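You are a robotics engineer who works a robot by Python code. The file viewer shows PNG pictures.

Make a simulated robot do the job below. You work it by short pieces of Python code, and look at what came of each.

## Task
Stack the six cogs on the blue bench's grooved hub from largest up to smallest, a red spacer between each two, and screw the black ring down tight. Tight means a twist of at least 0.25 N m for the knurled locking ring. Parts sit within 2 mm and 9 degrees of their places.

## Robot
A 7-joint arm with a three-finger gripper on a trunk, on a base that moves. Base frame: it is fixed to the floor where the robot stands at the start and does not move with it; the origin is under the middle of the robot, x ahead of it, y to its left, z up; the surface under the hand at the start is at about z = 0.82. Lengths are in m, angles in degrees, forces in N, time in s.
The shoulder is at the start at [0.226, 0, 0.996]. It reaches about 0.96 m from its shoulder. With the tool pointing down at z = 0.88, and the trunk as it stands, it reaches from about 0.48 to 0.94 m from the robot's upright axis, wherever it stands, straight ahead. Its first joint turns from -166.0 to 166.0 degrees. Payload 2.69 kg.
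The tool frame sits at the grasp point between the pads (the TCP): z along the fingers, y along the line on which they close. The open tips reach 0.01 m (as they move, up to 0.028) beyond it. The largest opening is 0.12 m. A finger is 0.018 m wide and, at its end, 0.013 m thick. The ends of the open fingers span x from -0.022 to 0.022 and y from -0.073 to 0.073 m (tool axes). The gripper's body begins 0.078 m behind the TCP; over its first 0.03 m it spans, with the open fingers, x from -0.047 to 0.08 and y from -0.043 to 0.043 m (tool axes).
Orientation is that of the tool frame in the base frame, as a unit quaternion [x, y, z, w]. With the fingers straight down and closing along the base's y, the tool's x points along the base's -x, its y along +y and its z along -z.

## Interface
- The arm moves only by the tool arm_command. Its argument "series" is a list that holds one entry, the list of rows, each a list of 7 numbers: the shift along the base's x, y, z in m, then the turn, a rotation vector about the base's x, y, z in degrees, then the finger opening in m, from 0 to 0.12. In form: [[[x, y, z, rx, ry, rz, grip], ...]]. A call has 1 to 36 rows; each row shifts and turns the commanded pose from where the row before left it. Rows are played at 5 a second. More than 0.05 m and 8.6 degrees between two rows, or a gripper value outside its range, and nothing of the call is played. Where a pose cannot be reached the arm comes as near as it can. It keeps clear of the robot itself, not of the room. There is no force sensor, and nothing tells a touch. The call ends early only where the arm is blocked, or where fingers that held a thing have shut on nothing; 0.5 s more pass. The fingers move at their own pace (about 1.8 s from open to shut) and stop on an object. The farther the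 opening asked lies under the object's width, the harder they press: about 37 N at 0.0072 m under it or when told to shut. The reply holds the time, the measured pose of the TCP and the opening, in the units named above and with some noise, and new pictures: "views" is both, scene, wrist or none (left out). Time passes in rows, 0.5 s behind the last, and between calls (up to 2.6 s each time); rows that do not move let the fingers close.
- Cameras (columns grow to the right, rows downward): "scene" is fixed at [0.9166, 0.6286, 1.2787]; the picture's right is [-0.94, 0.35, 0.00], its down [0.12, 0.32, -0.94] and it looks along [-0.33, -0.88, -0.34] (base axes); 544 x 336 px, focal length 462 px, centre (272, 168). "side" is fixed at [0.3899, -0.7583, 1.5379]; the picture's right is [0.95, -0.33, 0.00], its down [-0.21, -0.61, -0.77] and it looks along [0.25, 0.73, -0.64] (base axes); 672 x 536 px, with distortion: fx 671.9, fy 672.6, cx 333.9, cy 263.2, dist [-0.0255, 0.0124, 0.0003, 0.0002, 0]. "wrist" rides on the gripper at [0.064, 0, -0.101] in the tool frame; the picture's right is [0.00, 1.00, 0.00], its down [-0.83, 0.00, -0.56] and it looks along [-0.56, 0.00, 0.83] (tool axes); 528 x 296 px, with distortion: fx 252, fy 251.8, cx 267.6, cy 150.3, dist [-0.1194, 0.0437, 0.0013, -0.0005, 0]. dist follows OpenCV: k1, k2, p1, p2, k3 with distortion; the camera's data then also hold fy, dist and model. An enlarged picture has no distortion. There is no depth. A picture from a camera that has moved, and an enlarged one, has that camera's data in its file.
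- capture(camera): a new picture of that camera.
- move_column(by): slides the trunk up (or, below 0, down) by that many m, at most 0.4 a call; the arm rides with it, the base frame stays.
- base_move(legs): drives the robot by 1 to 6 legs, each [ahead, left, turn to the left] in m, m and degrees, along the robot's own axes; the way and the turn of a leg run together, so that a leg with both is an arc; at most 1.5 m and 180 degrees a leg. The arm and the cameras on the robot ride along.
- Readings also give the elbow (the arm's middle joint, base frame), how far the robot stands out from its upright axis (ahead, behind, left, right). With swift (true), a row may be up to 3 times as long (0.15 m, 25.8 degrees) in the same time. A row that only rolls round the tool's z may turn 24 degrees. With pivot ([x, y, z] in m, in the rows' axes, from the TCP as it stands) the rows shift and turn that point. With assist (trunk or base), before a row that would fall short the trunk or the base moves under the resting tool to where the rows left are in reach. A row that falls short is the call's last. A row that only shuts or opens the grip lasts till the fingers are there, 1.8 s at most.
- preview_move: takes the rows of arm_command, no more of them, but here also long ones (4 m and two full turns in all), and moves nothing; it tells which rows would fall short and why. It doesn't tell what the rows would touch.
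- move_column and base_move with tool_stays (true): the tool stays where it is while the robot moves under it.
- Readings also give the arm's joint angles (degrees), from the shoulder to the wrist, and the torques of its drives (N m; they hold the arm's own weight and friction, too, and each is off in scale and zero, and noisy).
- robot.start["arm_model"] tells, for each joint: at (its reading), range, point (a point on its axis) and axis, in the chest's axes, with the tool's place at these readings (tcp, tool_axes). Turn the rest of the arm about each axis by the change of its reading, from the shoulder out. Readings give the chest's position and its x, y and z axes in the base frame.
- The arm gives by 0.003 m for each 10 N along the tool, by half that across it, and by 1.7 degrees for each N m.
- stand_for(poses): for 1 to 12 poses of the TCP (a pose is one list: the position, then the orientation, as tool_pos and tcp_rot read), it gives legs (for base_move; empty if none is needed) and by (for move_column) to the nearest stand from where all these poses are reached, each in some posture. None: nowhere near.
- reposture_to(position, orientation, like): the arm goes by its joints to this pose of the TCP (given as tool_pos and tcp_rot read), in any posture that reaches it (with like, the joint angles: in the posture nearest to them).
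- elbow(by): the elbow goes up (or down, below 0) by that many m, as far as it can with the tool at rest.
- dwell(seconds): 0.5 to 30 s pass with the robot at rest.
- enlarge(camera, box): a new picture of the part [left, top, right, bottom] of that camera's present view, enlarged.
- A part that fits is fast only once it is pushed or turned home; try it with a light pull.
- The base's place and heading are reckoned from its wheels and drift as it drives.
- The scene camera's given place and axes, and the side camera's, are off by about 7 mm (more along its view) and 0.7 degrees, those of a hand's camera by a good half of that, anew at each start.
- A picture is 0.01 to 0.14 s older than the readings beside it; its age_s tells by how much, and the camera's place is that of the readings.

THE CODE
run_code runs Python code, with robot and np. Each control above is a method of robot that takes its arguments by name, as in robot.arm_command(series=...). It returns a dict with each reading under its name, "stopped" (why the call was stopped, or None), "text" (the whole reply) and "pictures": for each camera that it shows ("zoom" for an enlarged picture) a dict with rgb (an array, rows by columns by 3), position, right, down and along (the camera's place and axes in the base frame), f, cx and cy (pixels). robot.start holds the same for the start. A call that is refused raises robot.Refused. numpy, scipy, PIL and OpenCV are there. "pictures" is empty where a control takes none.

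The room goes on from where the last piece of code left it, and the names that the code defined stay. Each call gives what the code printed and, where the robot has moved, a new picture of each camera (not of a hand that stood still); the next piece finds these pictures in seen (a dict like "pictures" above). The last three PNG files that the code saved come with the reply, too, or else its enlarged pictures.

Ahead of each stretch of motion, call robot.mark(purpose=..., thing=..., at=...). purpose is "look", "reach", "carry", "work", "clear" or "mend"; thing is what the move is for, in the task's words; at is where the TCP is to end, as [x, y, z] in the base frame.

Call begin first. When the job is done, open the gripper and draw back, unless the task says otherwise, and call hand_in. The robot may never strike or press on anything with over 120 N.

Request:
begin()

```text
The code runs in /workdir/runs/start0.
clock: 0.0
tool_pos: [0.4108, -0.2492, 1.0807]
tcp_rot: [0.0, 1.0, 0.0, 0.0]
gripper_width: 0.1197
joint angles: [-15.8, 115.9, 50.4, 115.1, 47.3, 109.5, 63.6]
joint torques: [-0.06, 11.28, -7.4, -5.81, -0.06, -0.03, 0.01]
elbow: [0.5332, 0.0583, 1.174]
trunk travel left (down, up): [-0.573, 0.04]
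robot x, y, heading: [0.0006, 0.0014, -0.1]
stands out: [0.613, 0.306, 0.306, 0.331]
chest position: [0.1263, -0.0003, 0.9975]
chest axes: [[1.0, 0.0, 0.0], [0.0, 1.0, 0.0], [0.0, 0.0, 1.0]]
at 0 s; pictures: scene, wrist, side
```

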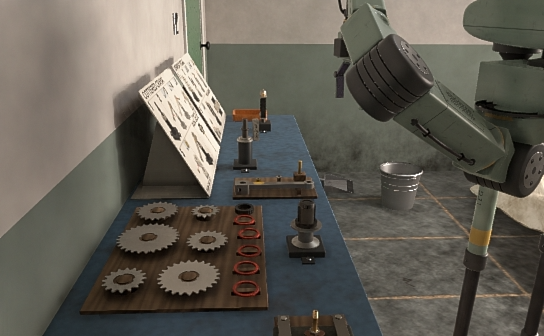

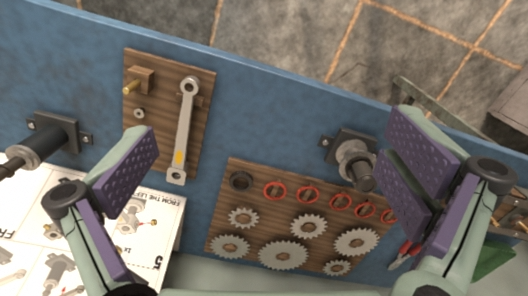

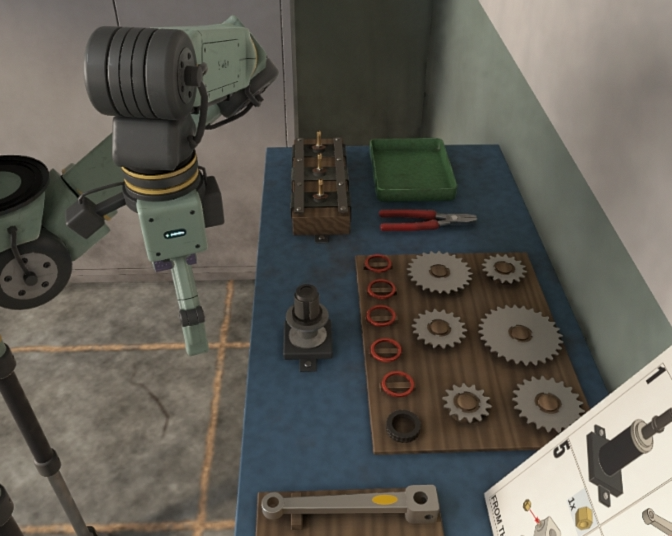

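```python
import numpy as np, cv2
from PIL import Image
print(robot.start.keys())
for k,v in robot.start.items():
    if k!='pictures': print(k,v)
for k,v in robot.start['pictures'].items():
    print(k,{a:b for a,b in v.items() if a!='rgb'})
r=robot.enlarge(camera='side',box=[265,270,360,380])
print(r['text'])
print({a:b for a,b in r['pictures']['zoom'].items() if a!='rgb'}, r['pictures']['zoom']['rgb'].shape)
r=robot.enlarge(camera='side',box=[345,235,595,465])
r=robot.enlarge(camera='scene',box=[265,185,345,275])
```

```text
dict_keys(['stopped', 'text', 'clock', 'tool_pos', 'tcp_rot', 'gripper_width', 'joint angles', 'joint torques', 'elbow', 'trunk travel left (down, up)', 'robot x, y, heading', 'stands out', 'chest position', 'chest axes', 'pictures', 'arm_model'])
stopped None
text clock: 0.0
tool_pos: [0.4108, -0.2492, 1.0807]
tcp_rot: [0.0, 1.0, 0.0, 0.0]
gripper_width: 0.1197
joint angles: [-15.8, 115.9, 50.4, 115.1, 47.3, 109.5, 63.6]
joint torques: [-0.06, 11.28, -7.4, -5.81, -0.06, -0.03, 0.01]
elbow: [0.5332, 0.0583, 1.174]
trunk travel left (down, up): [-0.573, 0.04]
robot x, y, heading: [0.0006, 0.0014, -0.1]
stands out: [0.613, 0.306, 0.306, 0.331]
chest position: [0.1263, -0.0003, 0.9975]
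chest axes: [[1.0, 0.0, 0.0], [0.0, 1.0, 0.0], [0.0, 0.0, 1.0]]
clock 0.0
tool_pos [0.4108, -0.2492, 1.0807]
tcp_rot [0.0, 1.0, 0.0, 0.0]
gripper_width 0.1197
joint angles [-15.8, 115.9, 50.4, 115.1, 47.3, 109.5, 63.6]
joint torques [-0.06, 11.28, -7.4, -5.81, -0.06, -0.03, 0.01]
elbow [0.5332, 0.0583, 1.174]
trunk travel left (down, up) [-0.573, 0.04]
robot x, y, heading [0.0006, 0.0014, -0.1]
stands out [0.613, 0.306, 0.306, 0.331]
chest position [0.1263, -0.0003, 0.9975]
chest axes [[1.0, 0.0, 0.0], [0.0, 1.0, 0.0], [0.0, 0.0, 1.0]]
arm_model {'at': [-15.8, 115.92, 50.39, 115.06, 47.32, 109.5, 63.61], 'range': [[-164.0, 164.0], [-66.0, 124.0], [-147.0, 147.0], [2.0, 147.0], [-164.0, 164.0], [-115.0, 115.0], [-172.0, 172.0]], 'point': [[0.1, 0.0, 0.1], [0.1, 0.0, 0.0], [0.1935, 0.0264, 0.0472], [0.4095, 0.0593, 0.1776], [0.3879, -0.0423, 0.2387], [0.2853, -0.2489, 0.3205], [0.2852, -0.2489, 0.2505]], 'axis': [[0.0, 0.0, -1.0], [0.2723, -0.9622, 0.0], [0.8654, 0.2449, 0.4372], [0.4977, -0.5218, -0.6929], [-0.4195, -0.844, 0.3343], [0.8955, -0.4451, -0.0001], [-0.0003, -0.0004, -1.0]], 'slides': [False, False, False, False, False, False, False], 'tcp': [0.2852, -0.249, 0.0851], 'tool_axes': [[-1.0, 0.0007, 0.0003], [0.0007, 1.0, -0.0004], [-0.0003, -0.0004, -1.0]]}
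scene {'position': array([0.9166, 0.6286, 1.2787]), 'right': array([-0.9365,  0.3506,  0.    ]), 'down': array([ 0.1187,  0.3169, -0.941 ]), 'along': array([-0.3299, -0.8812, -0.3384]), 'f': 461.6, 'cx': 272.0, 'cy': 168.0, 'age_s': 0.032}
wrist {'position': array([ 0.3461, -0.248 ,  1.1813]), 'right': array([-0.0028,  1.    , -0.0017]), 'down': array([0.8312, 0.0033, 0.556 ]), 'along': array([ 5.560e-01,  2.000e-04, -8.312e-01]), 'f': 252.0, 'cx': 267.6, 'cy': 150.3, 'fy': 251.8, 'dist': array([-0.1194,  0.0437,  0.0013, -0.0005,  0.    ]), 'model': 'radial', 'age_s': 0.043}
side {'position': array([ 0.3899, -0.7583,  1.5379]), 'right': array([ 0.9451, -0.3269,  0.    ]), 'down': array([-0.2094, -0.6054, -0.7679]), 'along': array([ 0.251 ,  0.7257, -0.6406]), 'f': 671.9, 'cx': 333.9, 'cy': 263.2, 'fy': 672.6, 'dist': array([-0.0255,  0.0124,  0.0003,  0.0002,  0.    ]), 'model': 'radial', 'age_s': 0.039}
4.89 times; it has an f, cx and cy of its own
{'position': array([ 0.3899, -0.7583,  1.5379]), 'right': array([ 0.9451, -0.3269,  0.    ]), 'down': array([-0.2094, -0.6054, -0.7679]), 'along': array([ 0.251 ,  0.7257, -0.6406]), 'f': 3282.4, 'cx': 440.5, 'cy': -33.1, 'age_s': 0.039} (538, 672, 3)
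at 0 s; pictures: 002_zoom.png, 003_zoom.png, 004_zoom.png
```

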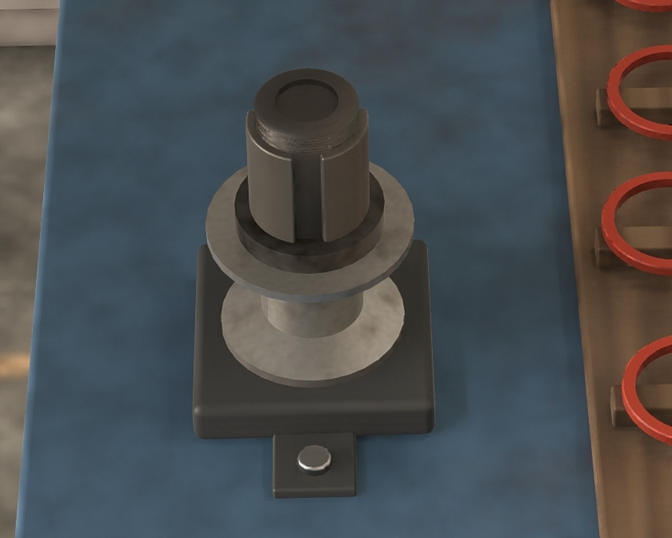

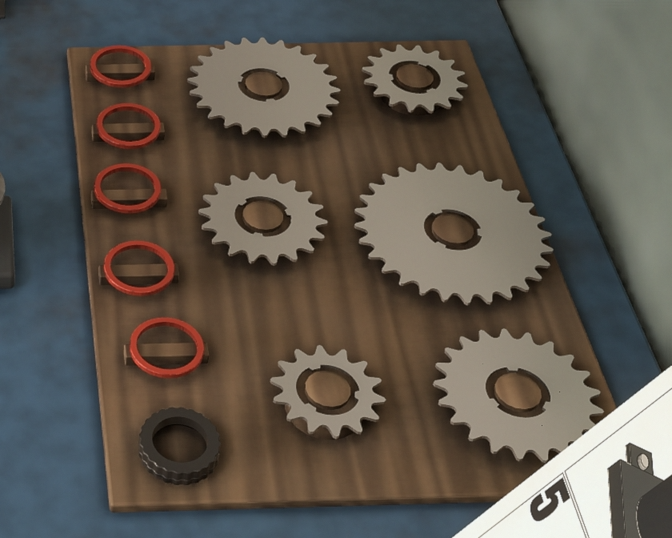

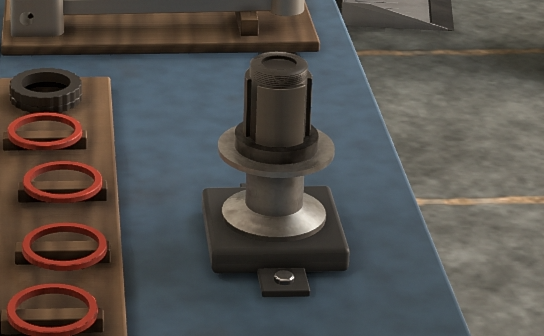

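```python
def zoom(cam,box,name=None):
    r=robot.enlarge(camera=cam,box=[int(round(b)) for b in box])
    p=r['pictures']['zoom']
    if name: Image.fromarray(p['rgb']).save(name)
    return p
Z={}
Z['s_hub']=zoom('side',[282,278,332,338],'a.png')
Z['c_hub']=zoom('scene',[286,195,328,240],'b.png')
Z['w_hub']=zoom('wrist',[315,120,395,200],'c.png')
for k,v in Z.items(): print(k,v['f'],v['rgb'].shape)
```

```text
s_hub 6026.8 (538, 672, 3)
c_hub 3446.4 (336, 544, 3)
w_hub 902.0 (296, 528, 3)
at 0 s; pictures: a.png, b.png, c.png
```

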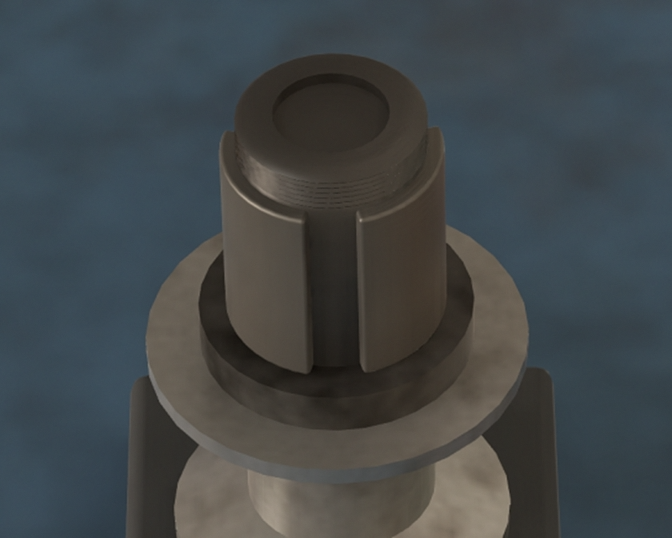

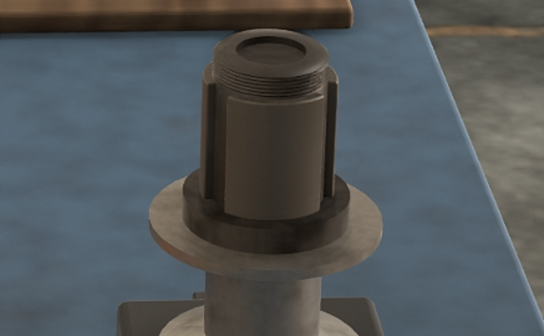

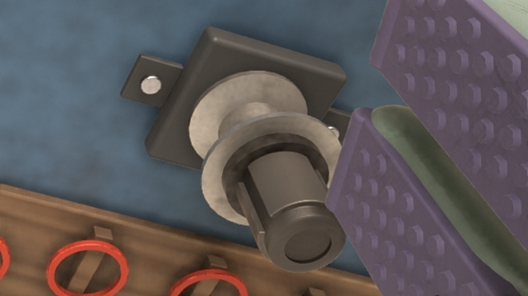

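```python
Z['s_A']=zoom('side',[400,240,530,302],'a.png')
Z['s_B']=zoom('side',[410,296,570,372],'b.png')
Z['s_C']=zoom('side',[435,365,595,440],'c.png')
```

```text
at 0 s; pictures: a.png, b.png, c.png
```

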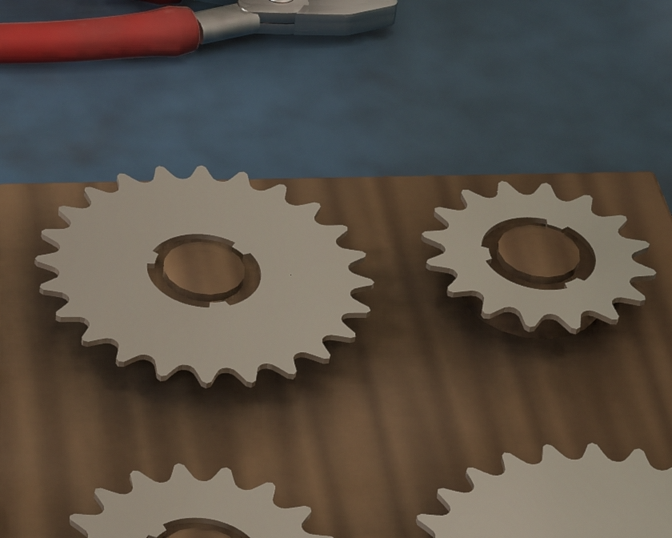

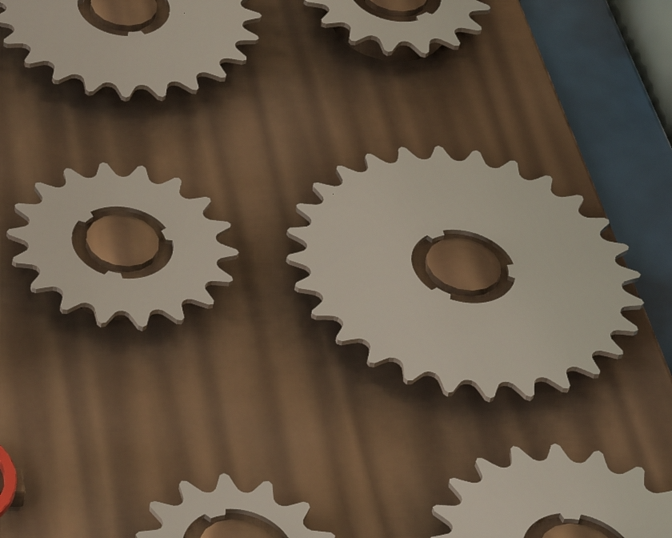

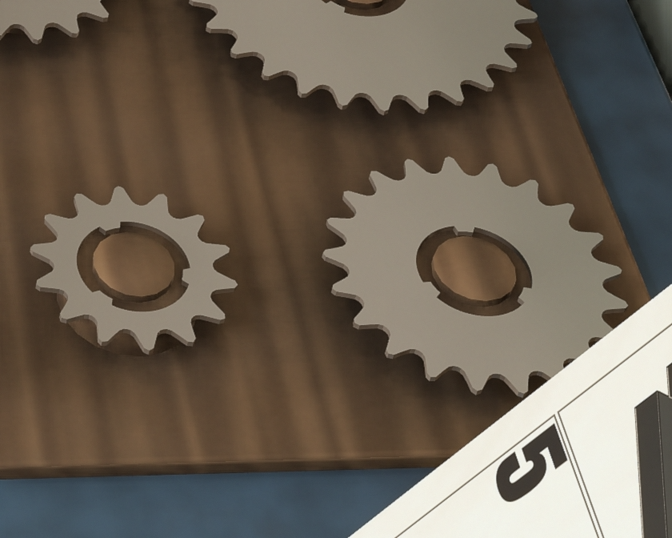

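```python
Z['c_A']=zoom('scene',[90,250,230,310],'a.png')
Z['c_B']=zoom('scene',[110,195,235,260],'b.png')
Z['c_C']=zoom('scene',[205,195,290,305],'c.png')
```

```text
at 0 s; pictures: a.png, b.png, c.png
```

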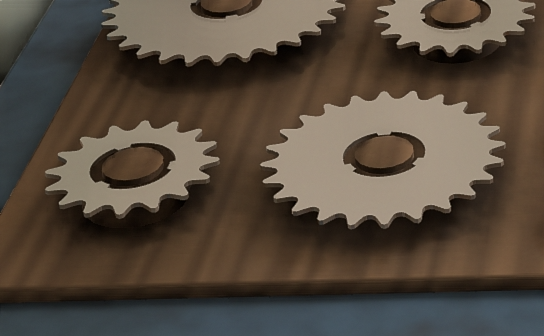

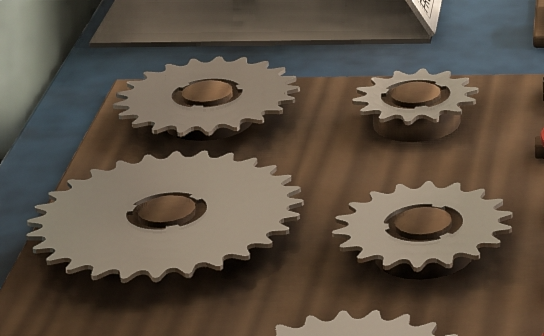

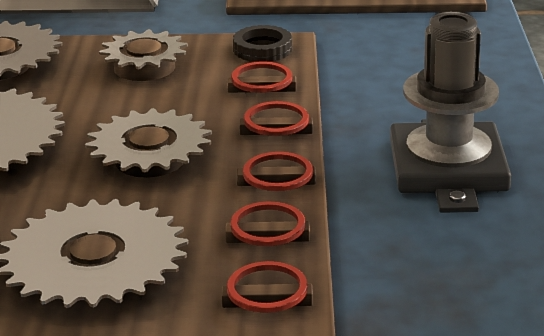

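```python
Z['s_grip']=zoom('side',[130,230,250,365],'a.png')
Z['c_grip']=zoom('scene',[315,30,385,110],'b.png')
Z['w_all']=zoom('wrist',[0,0,528,296],'c.png')
def ray(p,u,v):
    d=p['along']+p['right']*(u-p['cx'])/p['f']+p['down']*(v-p['cy'])/p.get('fy',p['f'])
    return p['position'],d/np.linalg.norm(d)
def tri(*rays):
    A=np.zeros((3,3));b=np.zeros(3)
    for o,d in rays:
        M=np.eye(3)-np.outer(d,d);A+=M;b+=M@o
    x=np.linalg.solve(A,b)
    return x,[np.linalg.norm(np.cross(x-o,d)) for o,d in rays]
np.set_printoptions(precision=4,suppress=True,linewidth=160)
print('hub top',tri(ray(Z['s_hub'],331,111),ray(Z['c_hub'],271,49),ray(Z['w_hub'],307,240)))
print('cog24',tri(ray(Z['s_A'],203,268),ray(Z['c_A'],384,152)))
print('cog15',tri(ray(Z['s_A'],538,250),ray(Z['c_A'],132,164)))
print('cog28',tri(ray(Z['s_B'],463,262),ray(Z['c_B'],167,208)))
print('cog17',tri(ray(Z['s_B'],123,240),ray(Z['c_B'],423,220)))
print('cog13',tri(ray(Z['s_C'],133,263),ray(Z['c_B'],417,92)))
print('cog21',tri(ray(Z['s_C'],473,268),ray(Z['c_B'],208,91)))
```

```text
hub top (array([ 0.5751, -0.1057,  0.9222]), [np.float64(0.002097351734727921), np.float64(0.004483517178373245), np.float64(0.003966317803584965)])
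cog24 (array([ 0.8132, -0.0466,  0.8456]), [np.float64(7.402186020113538e-05), np.float64(7.402186020129713e-05)])
cog15 (array([ 0.9153, -0.0734,  0.8463]), [np.float64(0.0006183805479599844), np.float64(0.0006183805479597108)])
cog28 (array([ 0.8617, -0.2091,  0.8471]), [np.float64(0.0005629829439710704), np.float64(0.0005629829439710268)])
cog17 (array([ 0.7566, -0.1604,  0.8459]), [np.float64(0.001184399820717088), np.float64(0.0011843998207170911)])
cog13 (array([ 0.7299, -0.2935,  0.8463]), [np.float64(0.002152273467469724), np.float64(0.0021522734674694613)])
cog21 (array([ 0.8285, -0.3302,  0.8469]), [np.float64(0.001297733563546544), np.float64(0.0012977335635464896)])
at 0 s; pictures: a.png, b.png, c.png
```

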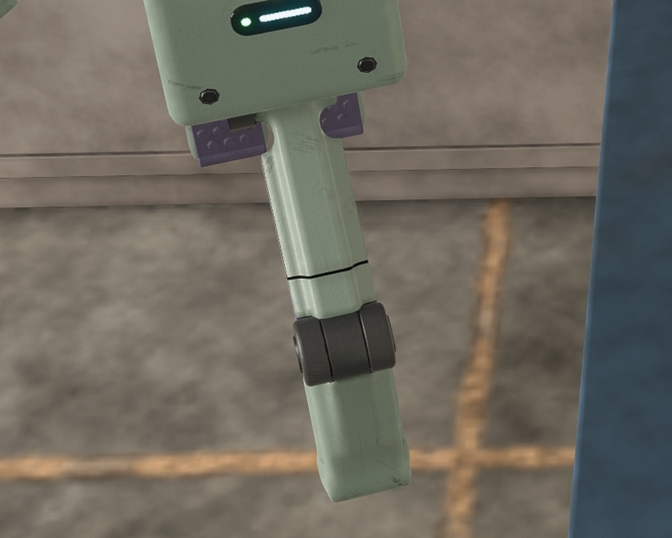

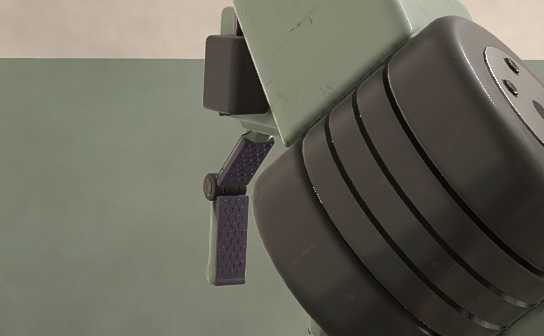

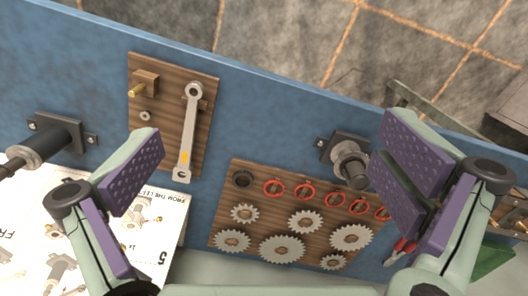

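```python
for i in range(3):
    r=robot.capture(camera='wrist'); print(r['text'], {k:v for k,v in r.items() if k not in('pictures','text')}); p=r['pictures']['wrist']; print(p['position'],p['right'],p['along'])
def proj(p,X):
    X=np.atleast_2d(X)-p['position']
    z=X@p['along']; x=X@p['right']/z; y=X@p['down']/z
    if 'dist' in p:
        k1,k2,p1,p2,k3=p['dist']; r2=x*x+y*y; s=1+k1*r2+k2*r2**2+k3*r2**3
        x,y=x*s+2*p1*x*y+p2*(r2+2*x*x), y*s+p1*(r2+2*y*y)+2*p2*x*y
    return np.c_[p['cx']+p['f']*x,p['cy']+p.get('fy',p['f'])*y]
SZ={'side':(672,536),'scene':(544,336),'wrist':(528,296)}
def look(cam,X,mag=6,name=None):
    p=robot.capture(camera=cam)['pictures'][cam] if cam=='wrist' else robot.start['pictures'][cam]
    u,v=proj(p,X)[0]; W,H=SZ[cam]; w=W/mag;h=H/mag
    l=min(max(u-w/2,0),W-w); t=min(max(v-h/2,0),H-h)
    q=zoom(cam,[l,t,l+w,t+h],name); q['cam']=cam
    return q
C0={28:[0.8617,-0.2091,0.846],24:[0.8132,-0.0466,0.846],21:[0.8285,-0.3302,0.846],17:[0.7566,-0.1604,0.846],15:[0.9153,-0.0734,0.846],13:[0.7299,-0.2935,0.846]}
P0={}
for n,c in C0.items():
    for cam in SZ: P0[n,cam]=look(cam,np.array(c))
def montage(ims,cols,name):
    h=max(i.shape[0] for i in ims);w=max(i.shape[1] for i in ims)
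    rows=(len(ims)+cols-1)//cols
    M=np.zeros((rows*h,cols*w,3),np.uint8)
    for k,i in enumerate(ims): M[k//cols*h:k//cols*h+i.shape[0],k%cols*w:k%cols*w+i.shape[1]]=i
    Image.fromarray(M).save(name)
def rect(p,c,half=0.07,n=560):
    # top view: right=+x, up=+y
    g=(np.arange(n)+0.5-n/2)*2*half/n
    X,Y=np.meshgrid(c[0]+g,c[1]-g)
    uv=proj(p,np.c_[X.ravel(),Y.ravel(),np.full(X.size,c[2])]).astype(np.float32)-0.5
    return cv2.remap(p['rgb'],uv[:,0].reshape(n,n),uv[:,1].reshape(n,n),cv2.INTER_CUBIC)
for cam,nm in zip(SZ,'abc'):
    montage([rect(P0[n,cam],np.array(c),0.07,420) for n,c in C0.items()],3,nm+'.png')
```

```text
taken {'stopped': None, 'taken': ''}
[ 0.3461 -0.248   1.1813] [-0.0028  1.     -0.0017] [ 0.556   0.0002 -0.8312]
taken {'stopped': None, 'taken': ''}
[ 0.3461 -0.248   1.1813] [-0.0028  1.     -0.0017] [ 0.556   0.0002 -0.8312]
taken {'stopped': None, 'taken': ''}
[ 0.3461 -0.248   1.1813] [-0.0028  1.     -0.0017] [ 0.556   0.0002 -0.8312]
at 0 s; pictures: a.png, b.png, c.png
```

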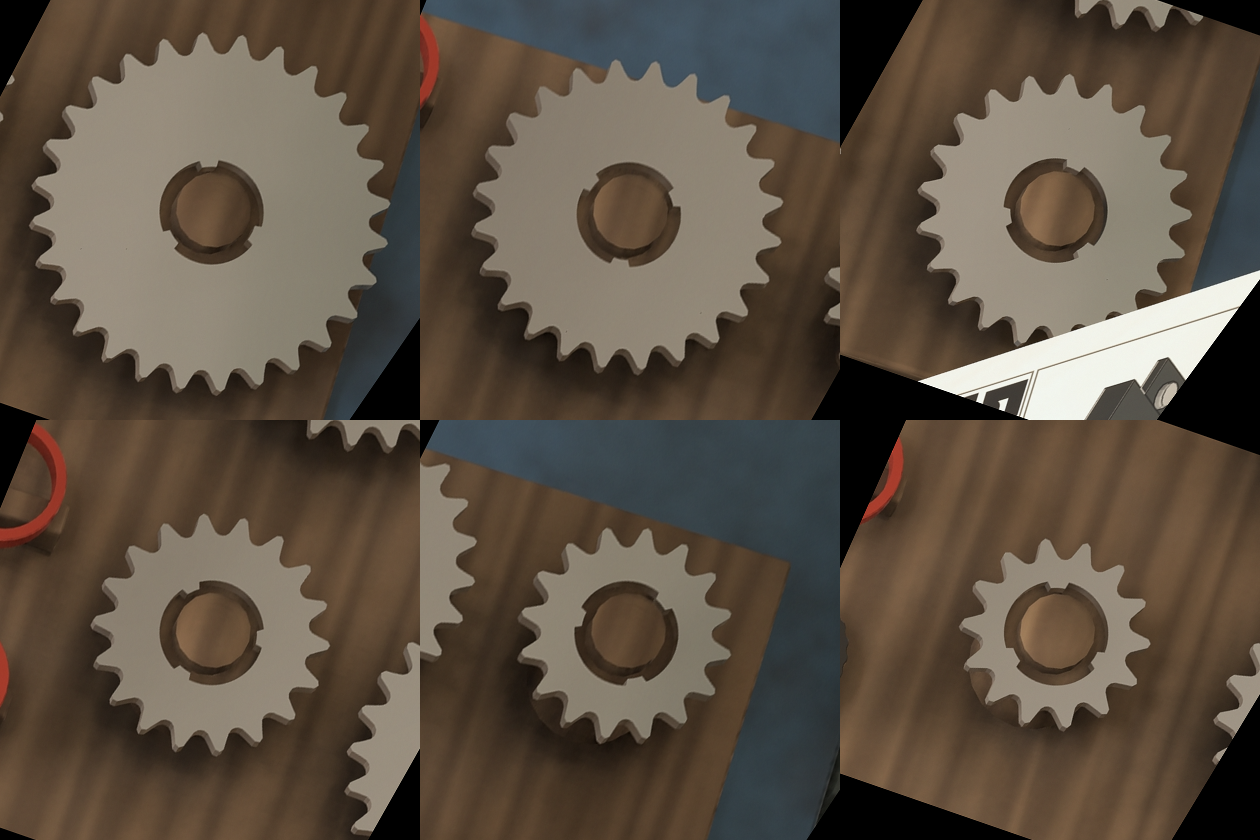

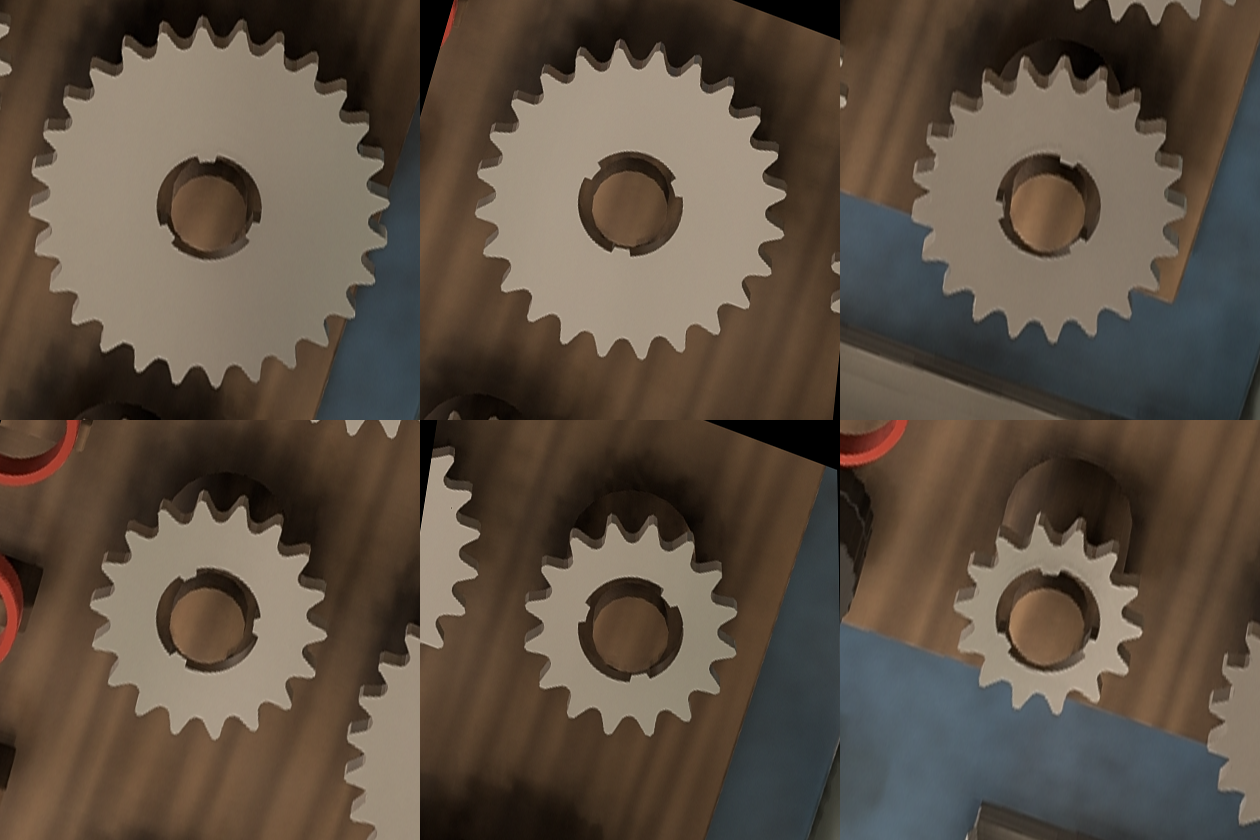

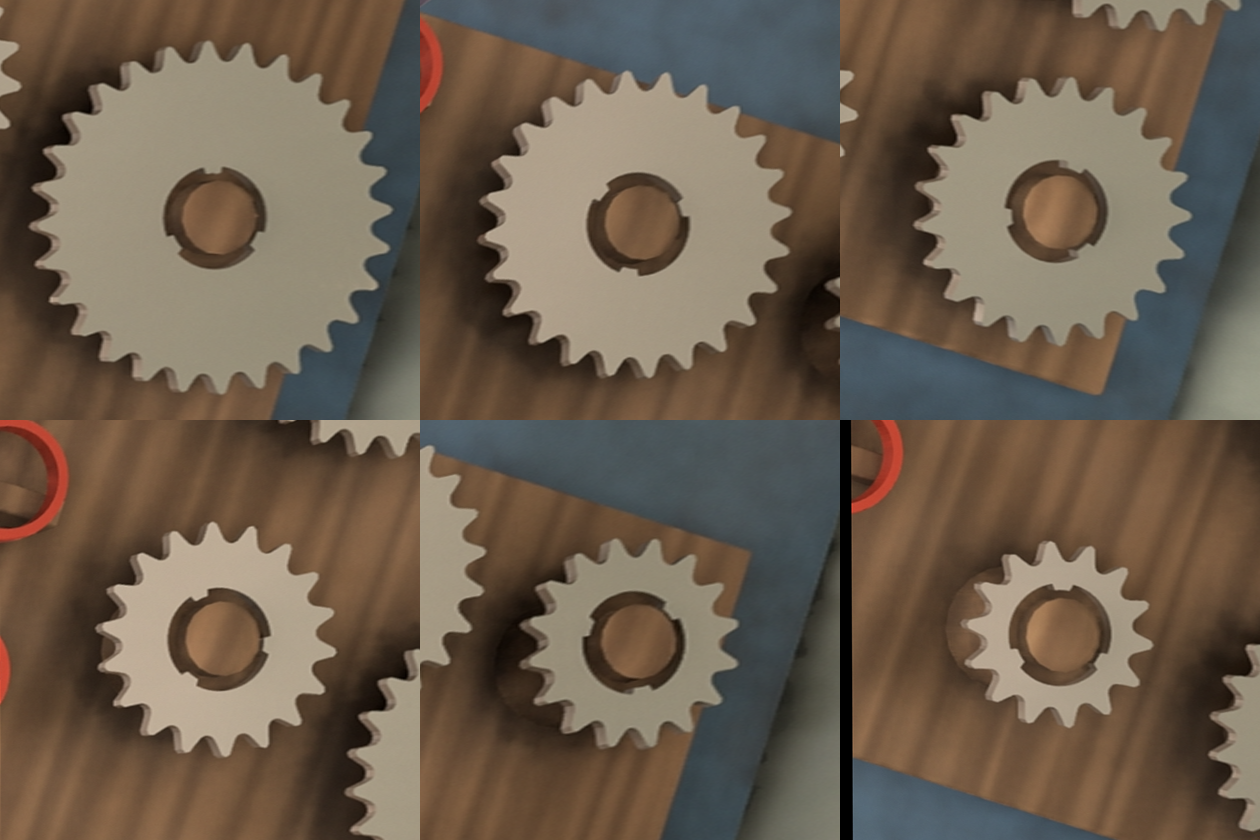

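```python
F0={}
F0['wL']=zoom('wrist',[70,118,202,192],'a.png')
F0['wR']=zoom('wrist',[330,98,462,172],'b.png')
T0=np.array(robot.start['tool_pos'])
F0['sL']=look('side',T0+[0,-0.066,0.005],6)
F0['sR']=look('side',T0+[0,0.066,-0.005],6)
F0['cL']=look('scene',T0+[0,-0.066,0.005],6)
F0['cR']=look('scene',T0+[0,0.066,0.005],6)
montage([F0[k]['rgb'] for k in ['sL','sR','cL','cR']],2,'c.png')
for k in F0:
    s=-1 if k[1]=='L' else 1
    xs=[-0.009,0.009] if s<0 else [-0.022,-0.004,0.004,0.022]
    print(k,proj(F0[k],np.array([T0+[x,s*0.06,-0.01] for x in xs])).round(1).tolist())
```

```text
wL [[311.4, 15.3], [345.5, 127.6]]
wR [[237.3, 4.2], [199.8, 129.6], [185.0, 179.1], [155.1, 279.1]]
sL [[283.3, 321.8], [397.3, 294.1]]
sR [[220.6, 336.4], [322.5, 314.8], [367.4, 305.2], [467.5, 284.0]]
cL [[298.1, 207.9], [256.3, 211.1]]
cR [[315.6, 202.2], [270.6, 206.1], [250.4, 207.9], [204.7, 211.9]]
at 0 s; pictures: a.png, b.png, c.png
```

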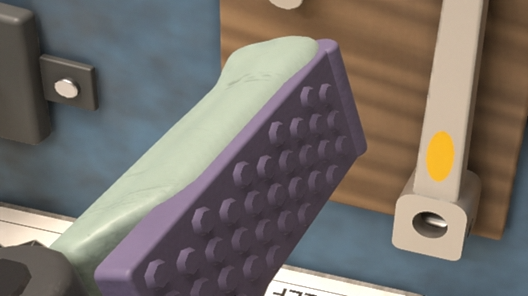

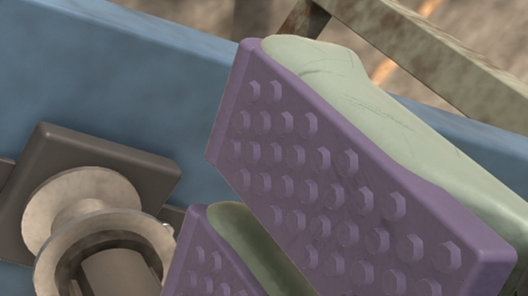

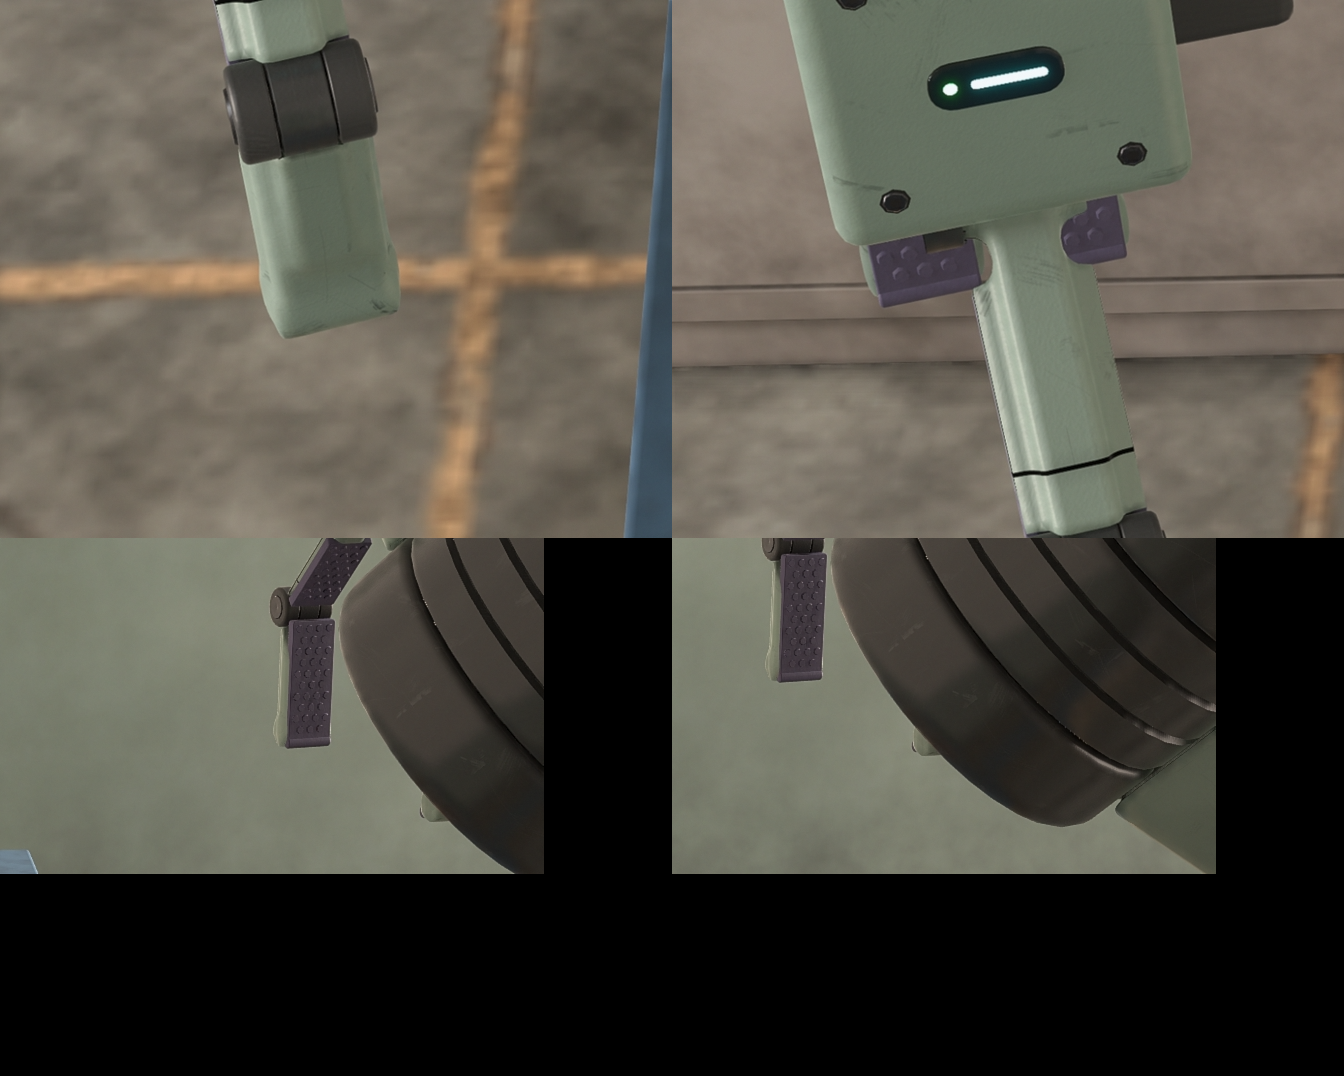

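```python
from scipy.optimize import least_squares
from scipy.spatial.transform import Rotation as Rot
from scipy import ndimage as ndi
def camR(p): 
    M=np.c_[p['right'],p['down'],p['along']]; U,_,Vt=np.linalg.svd(M); return U@Vt
def nrm(p,uv):
    uv=np.atleast_2d(uv); return np.c_[(uv[:,0]-p['cx'])/p['f'],(uv[:,1]-p['cy'])/p['f'],np.ones(len(uv))]
def backp(p,uv,z):
    d=nrm(p,uv)@camR(p).T; o=p['position']; return o+d*((z-o[2])/d[:,2])[:,None]
def samp(img,uv): return ndi.map_coordinates(img,[uv[...,1]-0.5,uv[...,0]-0.5],order=1,mode='nearest')
def feat_cog(rgb): 
    a=rgb.astype(float); return np.minimum(a[...,0],a[...,2])
def init_cog(p,c,N):
    n=560;half=0.07; im=rect(p,c,half,n); f=ndi.gaussian_filter(feat_cog(im),1)
    g=(np.arange(n)+0.5-n/2)*2*half/n; X,Y=np.meshgrid(g,-g); r=np.hypot(X,Y)
    lev=np.median(f[(r>0.021)&(r<0.024)])
    m=f>0.8*lev; lab,_=ndi.label(~m); hole=ndi.binary_fill_holes(lab==lab[n//2,n//2])
    cx,cy=X[hole].mean(),Y[hole].mean()
    r=np.hypot(X-cx,Y-cy);th=np.arctan2(Y-cy,X-cx); Rp=0.0127/2/np.sin(np.pi/N)
    s=(r>Rp-0.002)&(r<Rp+0.002); ph=np.angle(np.sum(m[s]*np.exp(1j*N*th[s])))/N
    amp=[abs(np.mean((m[s]-m[s].mean())*np.exp(1j*k*th[s]))) for k in range(8,34)]
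    s=(r>0.0155)&(r<0.0168); tb=np.angle(np.sum(m[s]*np.exp(3j*th[s])))/3
    return np.array([c[0]+cx,c[1]+cy,c[2]]),ph,tb,8+np.argmax(amp),np.sqrt(hole.sum()/np.pi)*2*half/n,(m,r,th)
I0={}
for n,c in C0.items():
    for cam in SZ:
        o=init_cog(P0[n,cam],np.array(c),n); I0[n,cam]=o
        print(n,cam,o[0],np.degrees(o[1]).round(2),np.degrees(o[2]).round(2),o[3],round(o[4],5))
# tooth profile
import PIL.ImageDraw as ID
for n in C0:
    c,ph,tb,_,_,(m,r,th)=I0[n,'side']; Rp=0.0127/2/np.sin(np.pi/n)
    e=m^ndi.binary_erosion(m); s=e&(abs(r-Rp)<0.005)
    a=np.abs((((th[s]-ph)*n+np.pi)%(2*np.pi))-np.pi)/np.pi
    print(n,round(Rp*1000,2),[round((np.median(r[s][(a>=k/10)&(a<(k+1)/10)])-Rp)*1000,2) for k in range(10)])
```

```text
28 side [ 0.8623 -0.2098  0.846 ] 2.8 -27.21 28 0.01718
28 scene [ 0.8615 -0.2082  0.846 ] 1.69 -28.23 28 0.01726
28 wrist [ 0.8634 -0.2117  0.846 ] 2.32 -27.52 28 0.01701
24 side [ 0.8128 -0.0482  0.846 ] 4.82 19.82 24 0.01717
24 scene [ 0.8134 -0.0446  0.846 ] 3.88 18.86 24 0.01726
24 wrist [ 0.816  -0.0514  0.846 ] 4.56 19.35 24 0.01708
21 side [ 0.8304 -0.3304  0.846 ] -1.76 -53.34 21 0.01717
21 scene [ 0.8279 -0.3287  0.846 ] -2.92 -54.29 21 0.01723
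21 wrist [ 0.8306 -0.3307  0.846 ] -2.24 -53.16 21 0.01696
17 side [ 0.7571 -0.1613  0.846 ] -8.31 -6.07 18 0.01722
17 scene [ 0.756  -0.1571  0.846 ] 10.14 -7.15 18 0.01725
17 wrist [ 0.7597 -0.1635  0.846 ] -7.47 -6.32 18 0.01706
15 side [ 0.9141 -0.0745  0.846 ] 9.48 40.67 16 0.01715
15 scene [ 0.9155 -0.0733  0.846 ] -11.45 39.91 16 0.01729
15 wrist [ 0.9166 -0.0777  0.846 ] 11.11 40.54 16 0.017
13 side [ 0.7319 -0.2946  0.846 ] -7.34 -32.22 14 0.01715
13 scene [ 0.7292 -0.29    0.846 ] -9.13 -33.28 14 0.01715
13 wrist [ 0.7333 -0.2951  0.846 ] -6.71 -32.52 14 0.01692
28 56.71 [np.float64(2.71), np.float64(2.18), np.float64(1.06), np.float64(-0.37), np.float64(-1.66), np.float64(-2.74), np.float64(-3.43), np.float64(-3.84), np.float64(-4.09), np.float64(-4.19)]
24 48.65 [np.float64(2.74), np.float64(2.29), np.float64(1.21), np.float64(-0.21), np.float64(-1.51), np.float64(-2.61), np.float64(-3.34), np.float64(-3.77), np.float64(-4.02), np.float64(-4.14)]
21 42.61 [np.float64(2.71), np.float64(2.23), np.float64(1.13), np.float64(-0.27), np.float64(-1.6), np.float64(-2.65), np.float64(-3.35), np.float64(-3.78), np.float64(-4.03), np.float64(-4.17)]
17 34.56 [np.float64(1.11), np.float64(0.78), np.float64(1.09), np.float64(1.34), np.float64(0.93), np.float64(0.84), np.float64(0.84), np.float64(1.02), np.float64(0.83), np.float64(1.11)]
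15 30.54 [np.float64(1.19), np.float64(0.93), np.float64(0.93), np.float64(1.01), np.float64(0.85), np.float64(1.0), np.float64(0.57), np.float64(0.87), np.float64(1.13), np.float64(1.07)]
13 26.53 [np.float64(0.67), np.float64(1.56), np.float64(1.39), np.float64(0.83), np.float64(1.05), np.float64(0.8), np.float64(0.7), np.float64(0.88), np.float64(1.22), np.float64(0.73)]
at 0 s; pictures: none, as the robot has not moved
```

```python
ren={28:28,24:24,21:21,17:18,15:16,13:14}
C0={ren[k]:v for k,v in C0.items()}; P0={(ren[k[0]],k[1]):v for k,v in P0.items()}
I0={}
for n,c in C0.items():
    for cam in SZ:
        o=init_cog(P0[n,cam],np.array(c),n); I0[n,cam]=o
        print(n,cam,o[0],np.degrees(o[1]).round(2),np.degrees(o[2]).round(2))
montage([rect(P0[n,'side'],I0[n,'side'][0],0.022,440) for n in C0],3,'a.png')
p=zoom('side',[345,235,595,465])
S0={}
for k,uv in zip(['s1','s2','s3','s4','s5'],[(121,63),(128,123),(127,186),(139,265),(167,344)]):
    S0[k]=backp(p,uv,0.838)[0]
S0['ring']=backp(p,(180,440),0.837)[0]
print(S0)
for k,c in S0.items():
    for cam in SZ: P0[k,cam]=look(cam,c)
montage([rect(P0[k,cam],c,0.035,220) for cam in SZ for k,c in S0.items()],6,'b.png')
montage([look('side',S0['ring'],10)['rgb'],look('side',S0['s5'],10)['rgb'],look('scene',S0['ring'],12)['rgb'],look('scene',S0['s1'],10)['rgb']],2,'c.png')
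```

```text
28 side [ 0.8623 -0.2098  0.846 ] 2.8 -27.21
28 scene [ 0.8615 -0.2082  0.846 ] 1.69 -28.23
28 wrist [ 0.8634 -0.2117  0.846 ] 2.32 -27.52
24 side [ 0.8128 -0.0482  0.846 ] 4.82 19.82
24 scene [ 0.8134 -0.0446  0.846 ] 3.88 18.86
24 wrist [ 0.816  -0.0514  0.846 ] 4.56 19.35
21 side [ 0.8304 -0.3304  0.846 ] -1.76 -53.34
21 scene [ 0.8279 -0.3287  0.846 ] -2.92 -54.29
21 wrist [ 0.8306 -0.3307  0.846 ] -2.24 -53.16
18 side [ 0.7571 -0.1613  0.846 ] -6.22 -6.07
18 scene [ 0.756  -0.1571  0.846 ] -7.2 -7.15
18 wrist [ 0.7597 -0.1635  0.846 ] -6.56 -6.32
16 side [ 0.9141 -0.0745  0.846 ] 10.79 40.67
16 scene [ 0.9155 -0.0733  0.846 ] 9.88 39.91
16 wrist [ 0.9166 -0.0777  0.846 ] 10.26 40.54
14 side [ 0.7319 -0.2946  0.846 ] -6.41 -32.22
14 scene [ 0.7292 -0.29    0.846 ] -7.7 -33.28
14 wrist [ 0.7333 -0.2951  0.846 ] -7.01 -32.52
{'s1': array([0.7336, 0.0138, 0.838 ]), 's2': array([ 0.7145, -0.046 ,  0.838 ]), 's3': array([ 0.6911, -0.1017,  0.838 ]), 's4': array([ 0.6721, -0.1676,  0.838 ]), 's5': array([ 0.6638, -0.2298,  0.838 ]), 'ring': array([ 0.6442, -0.2932,  0.837 ])}
at 0 s; pictures: a.png, b.png, c.png
```

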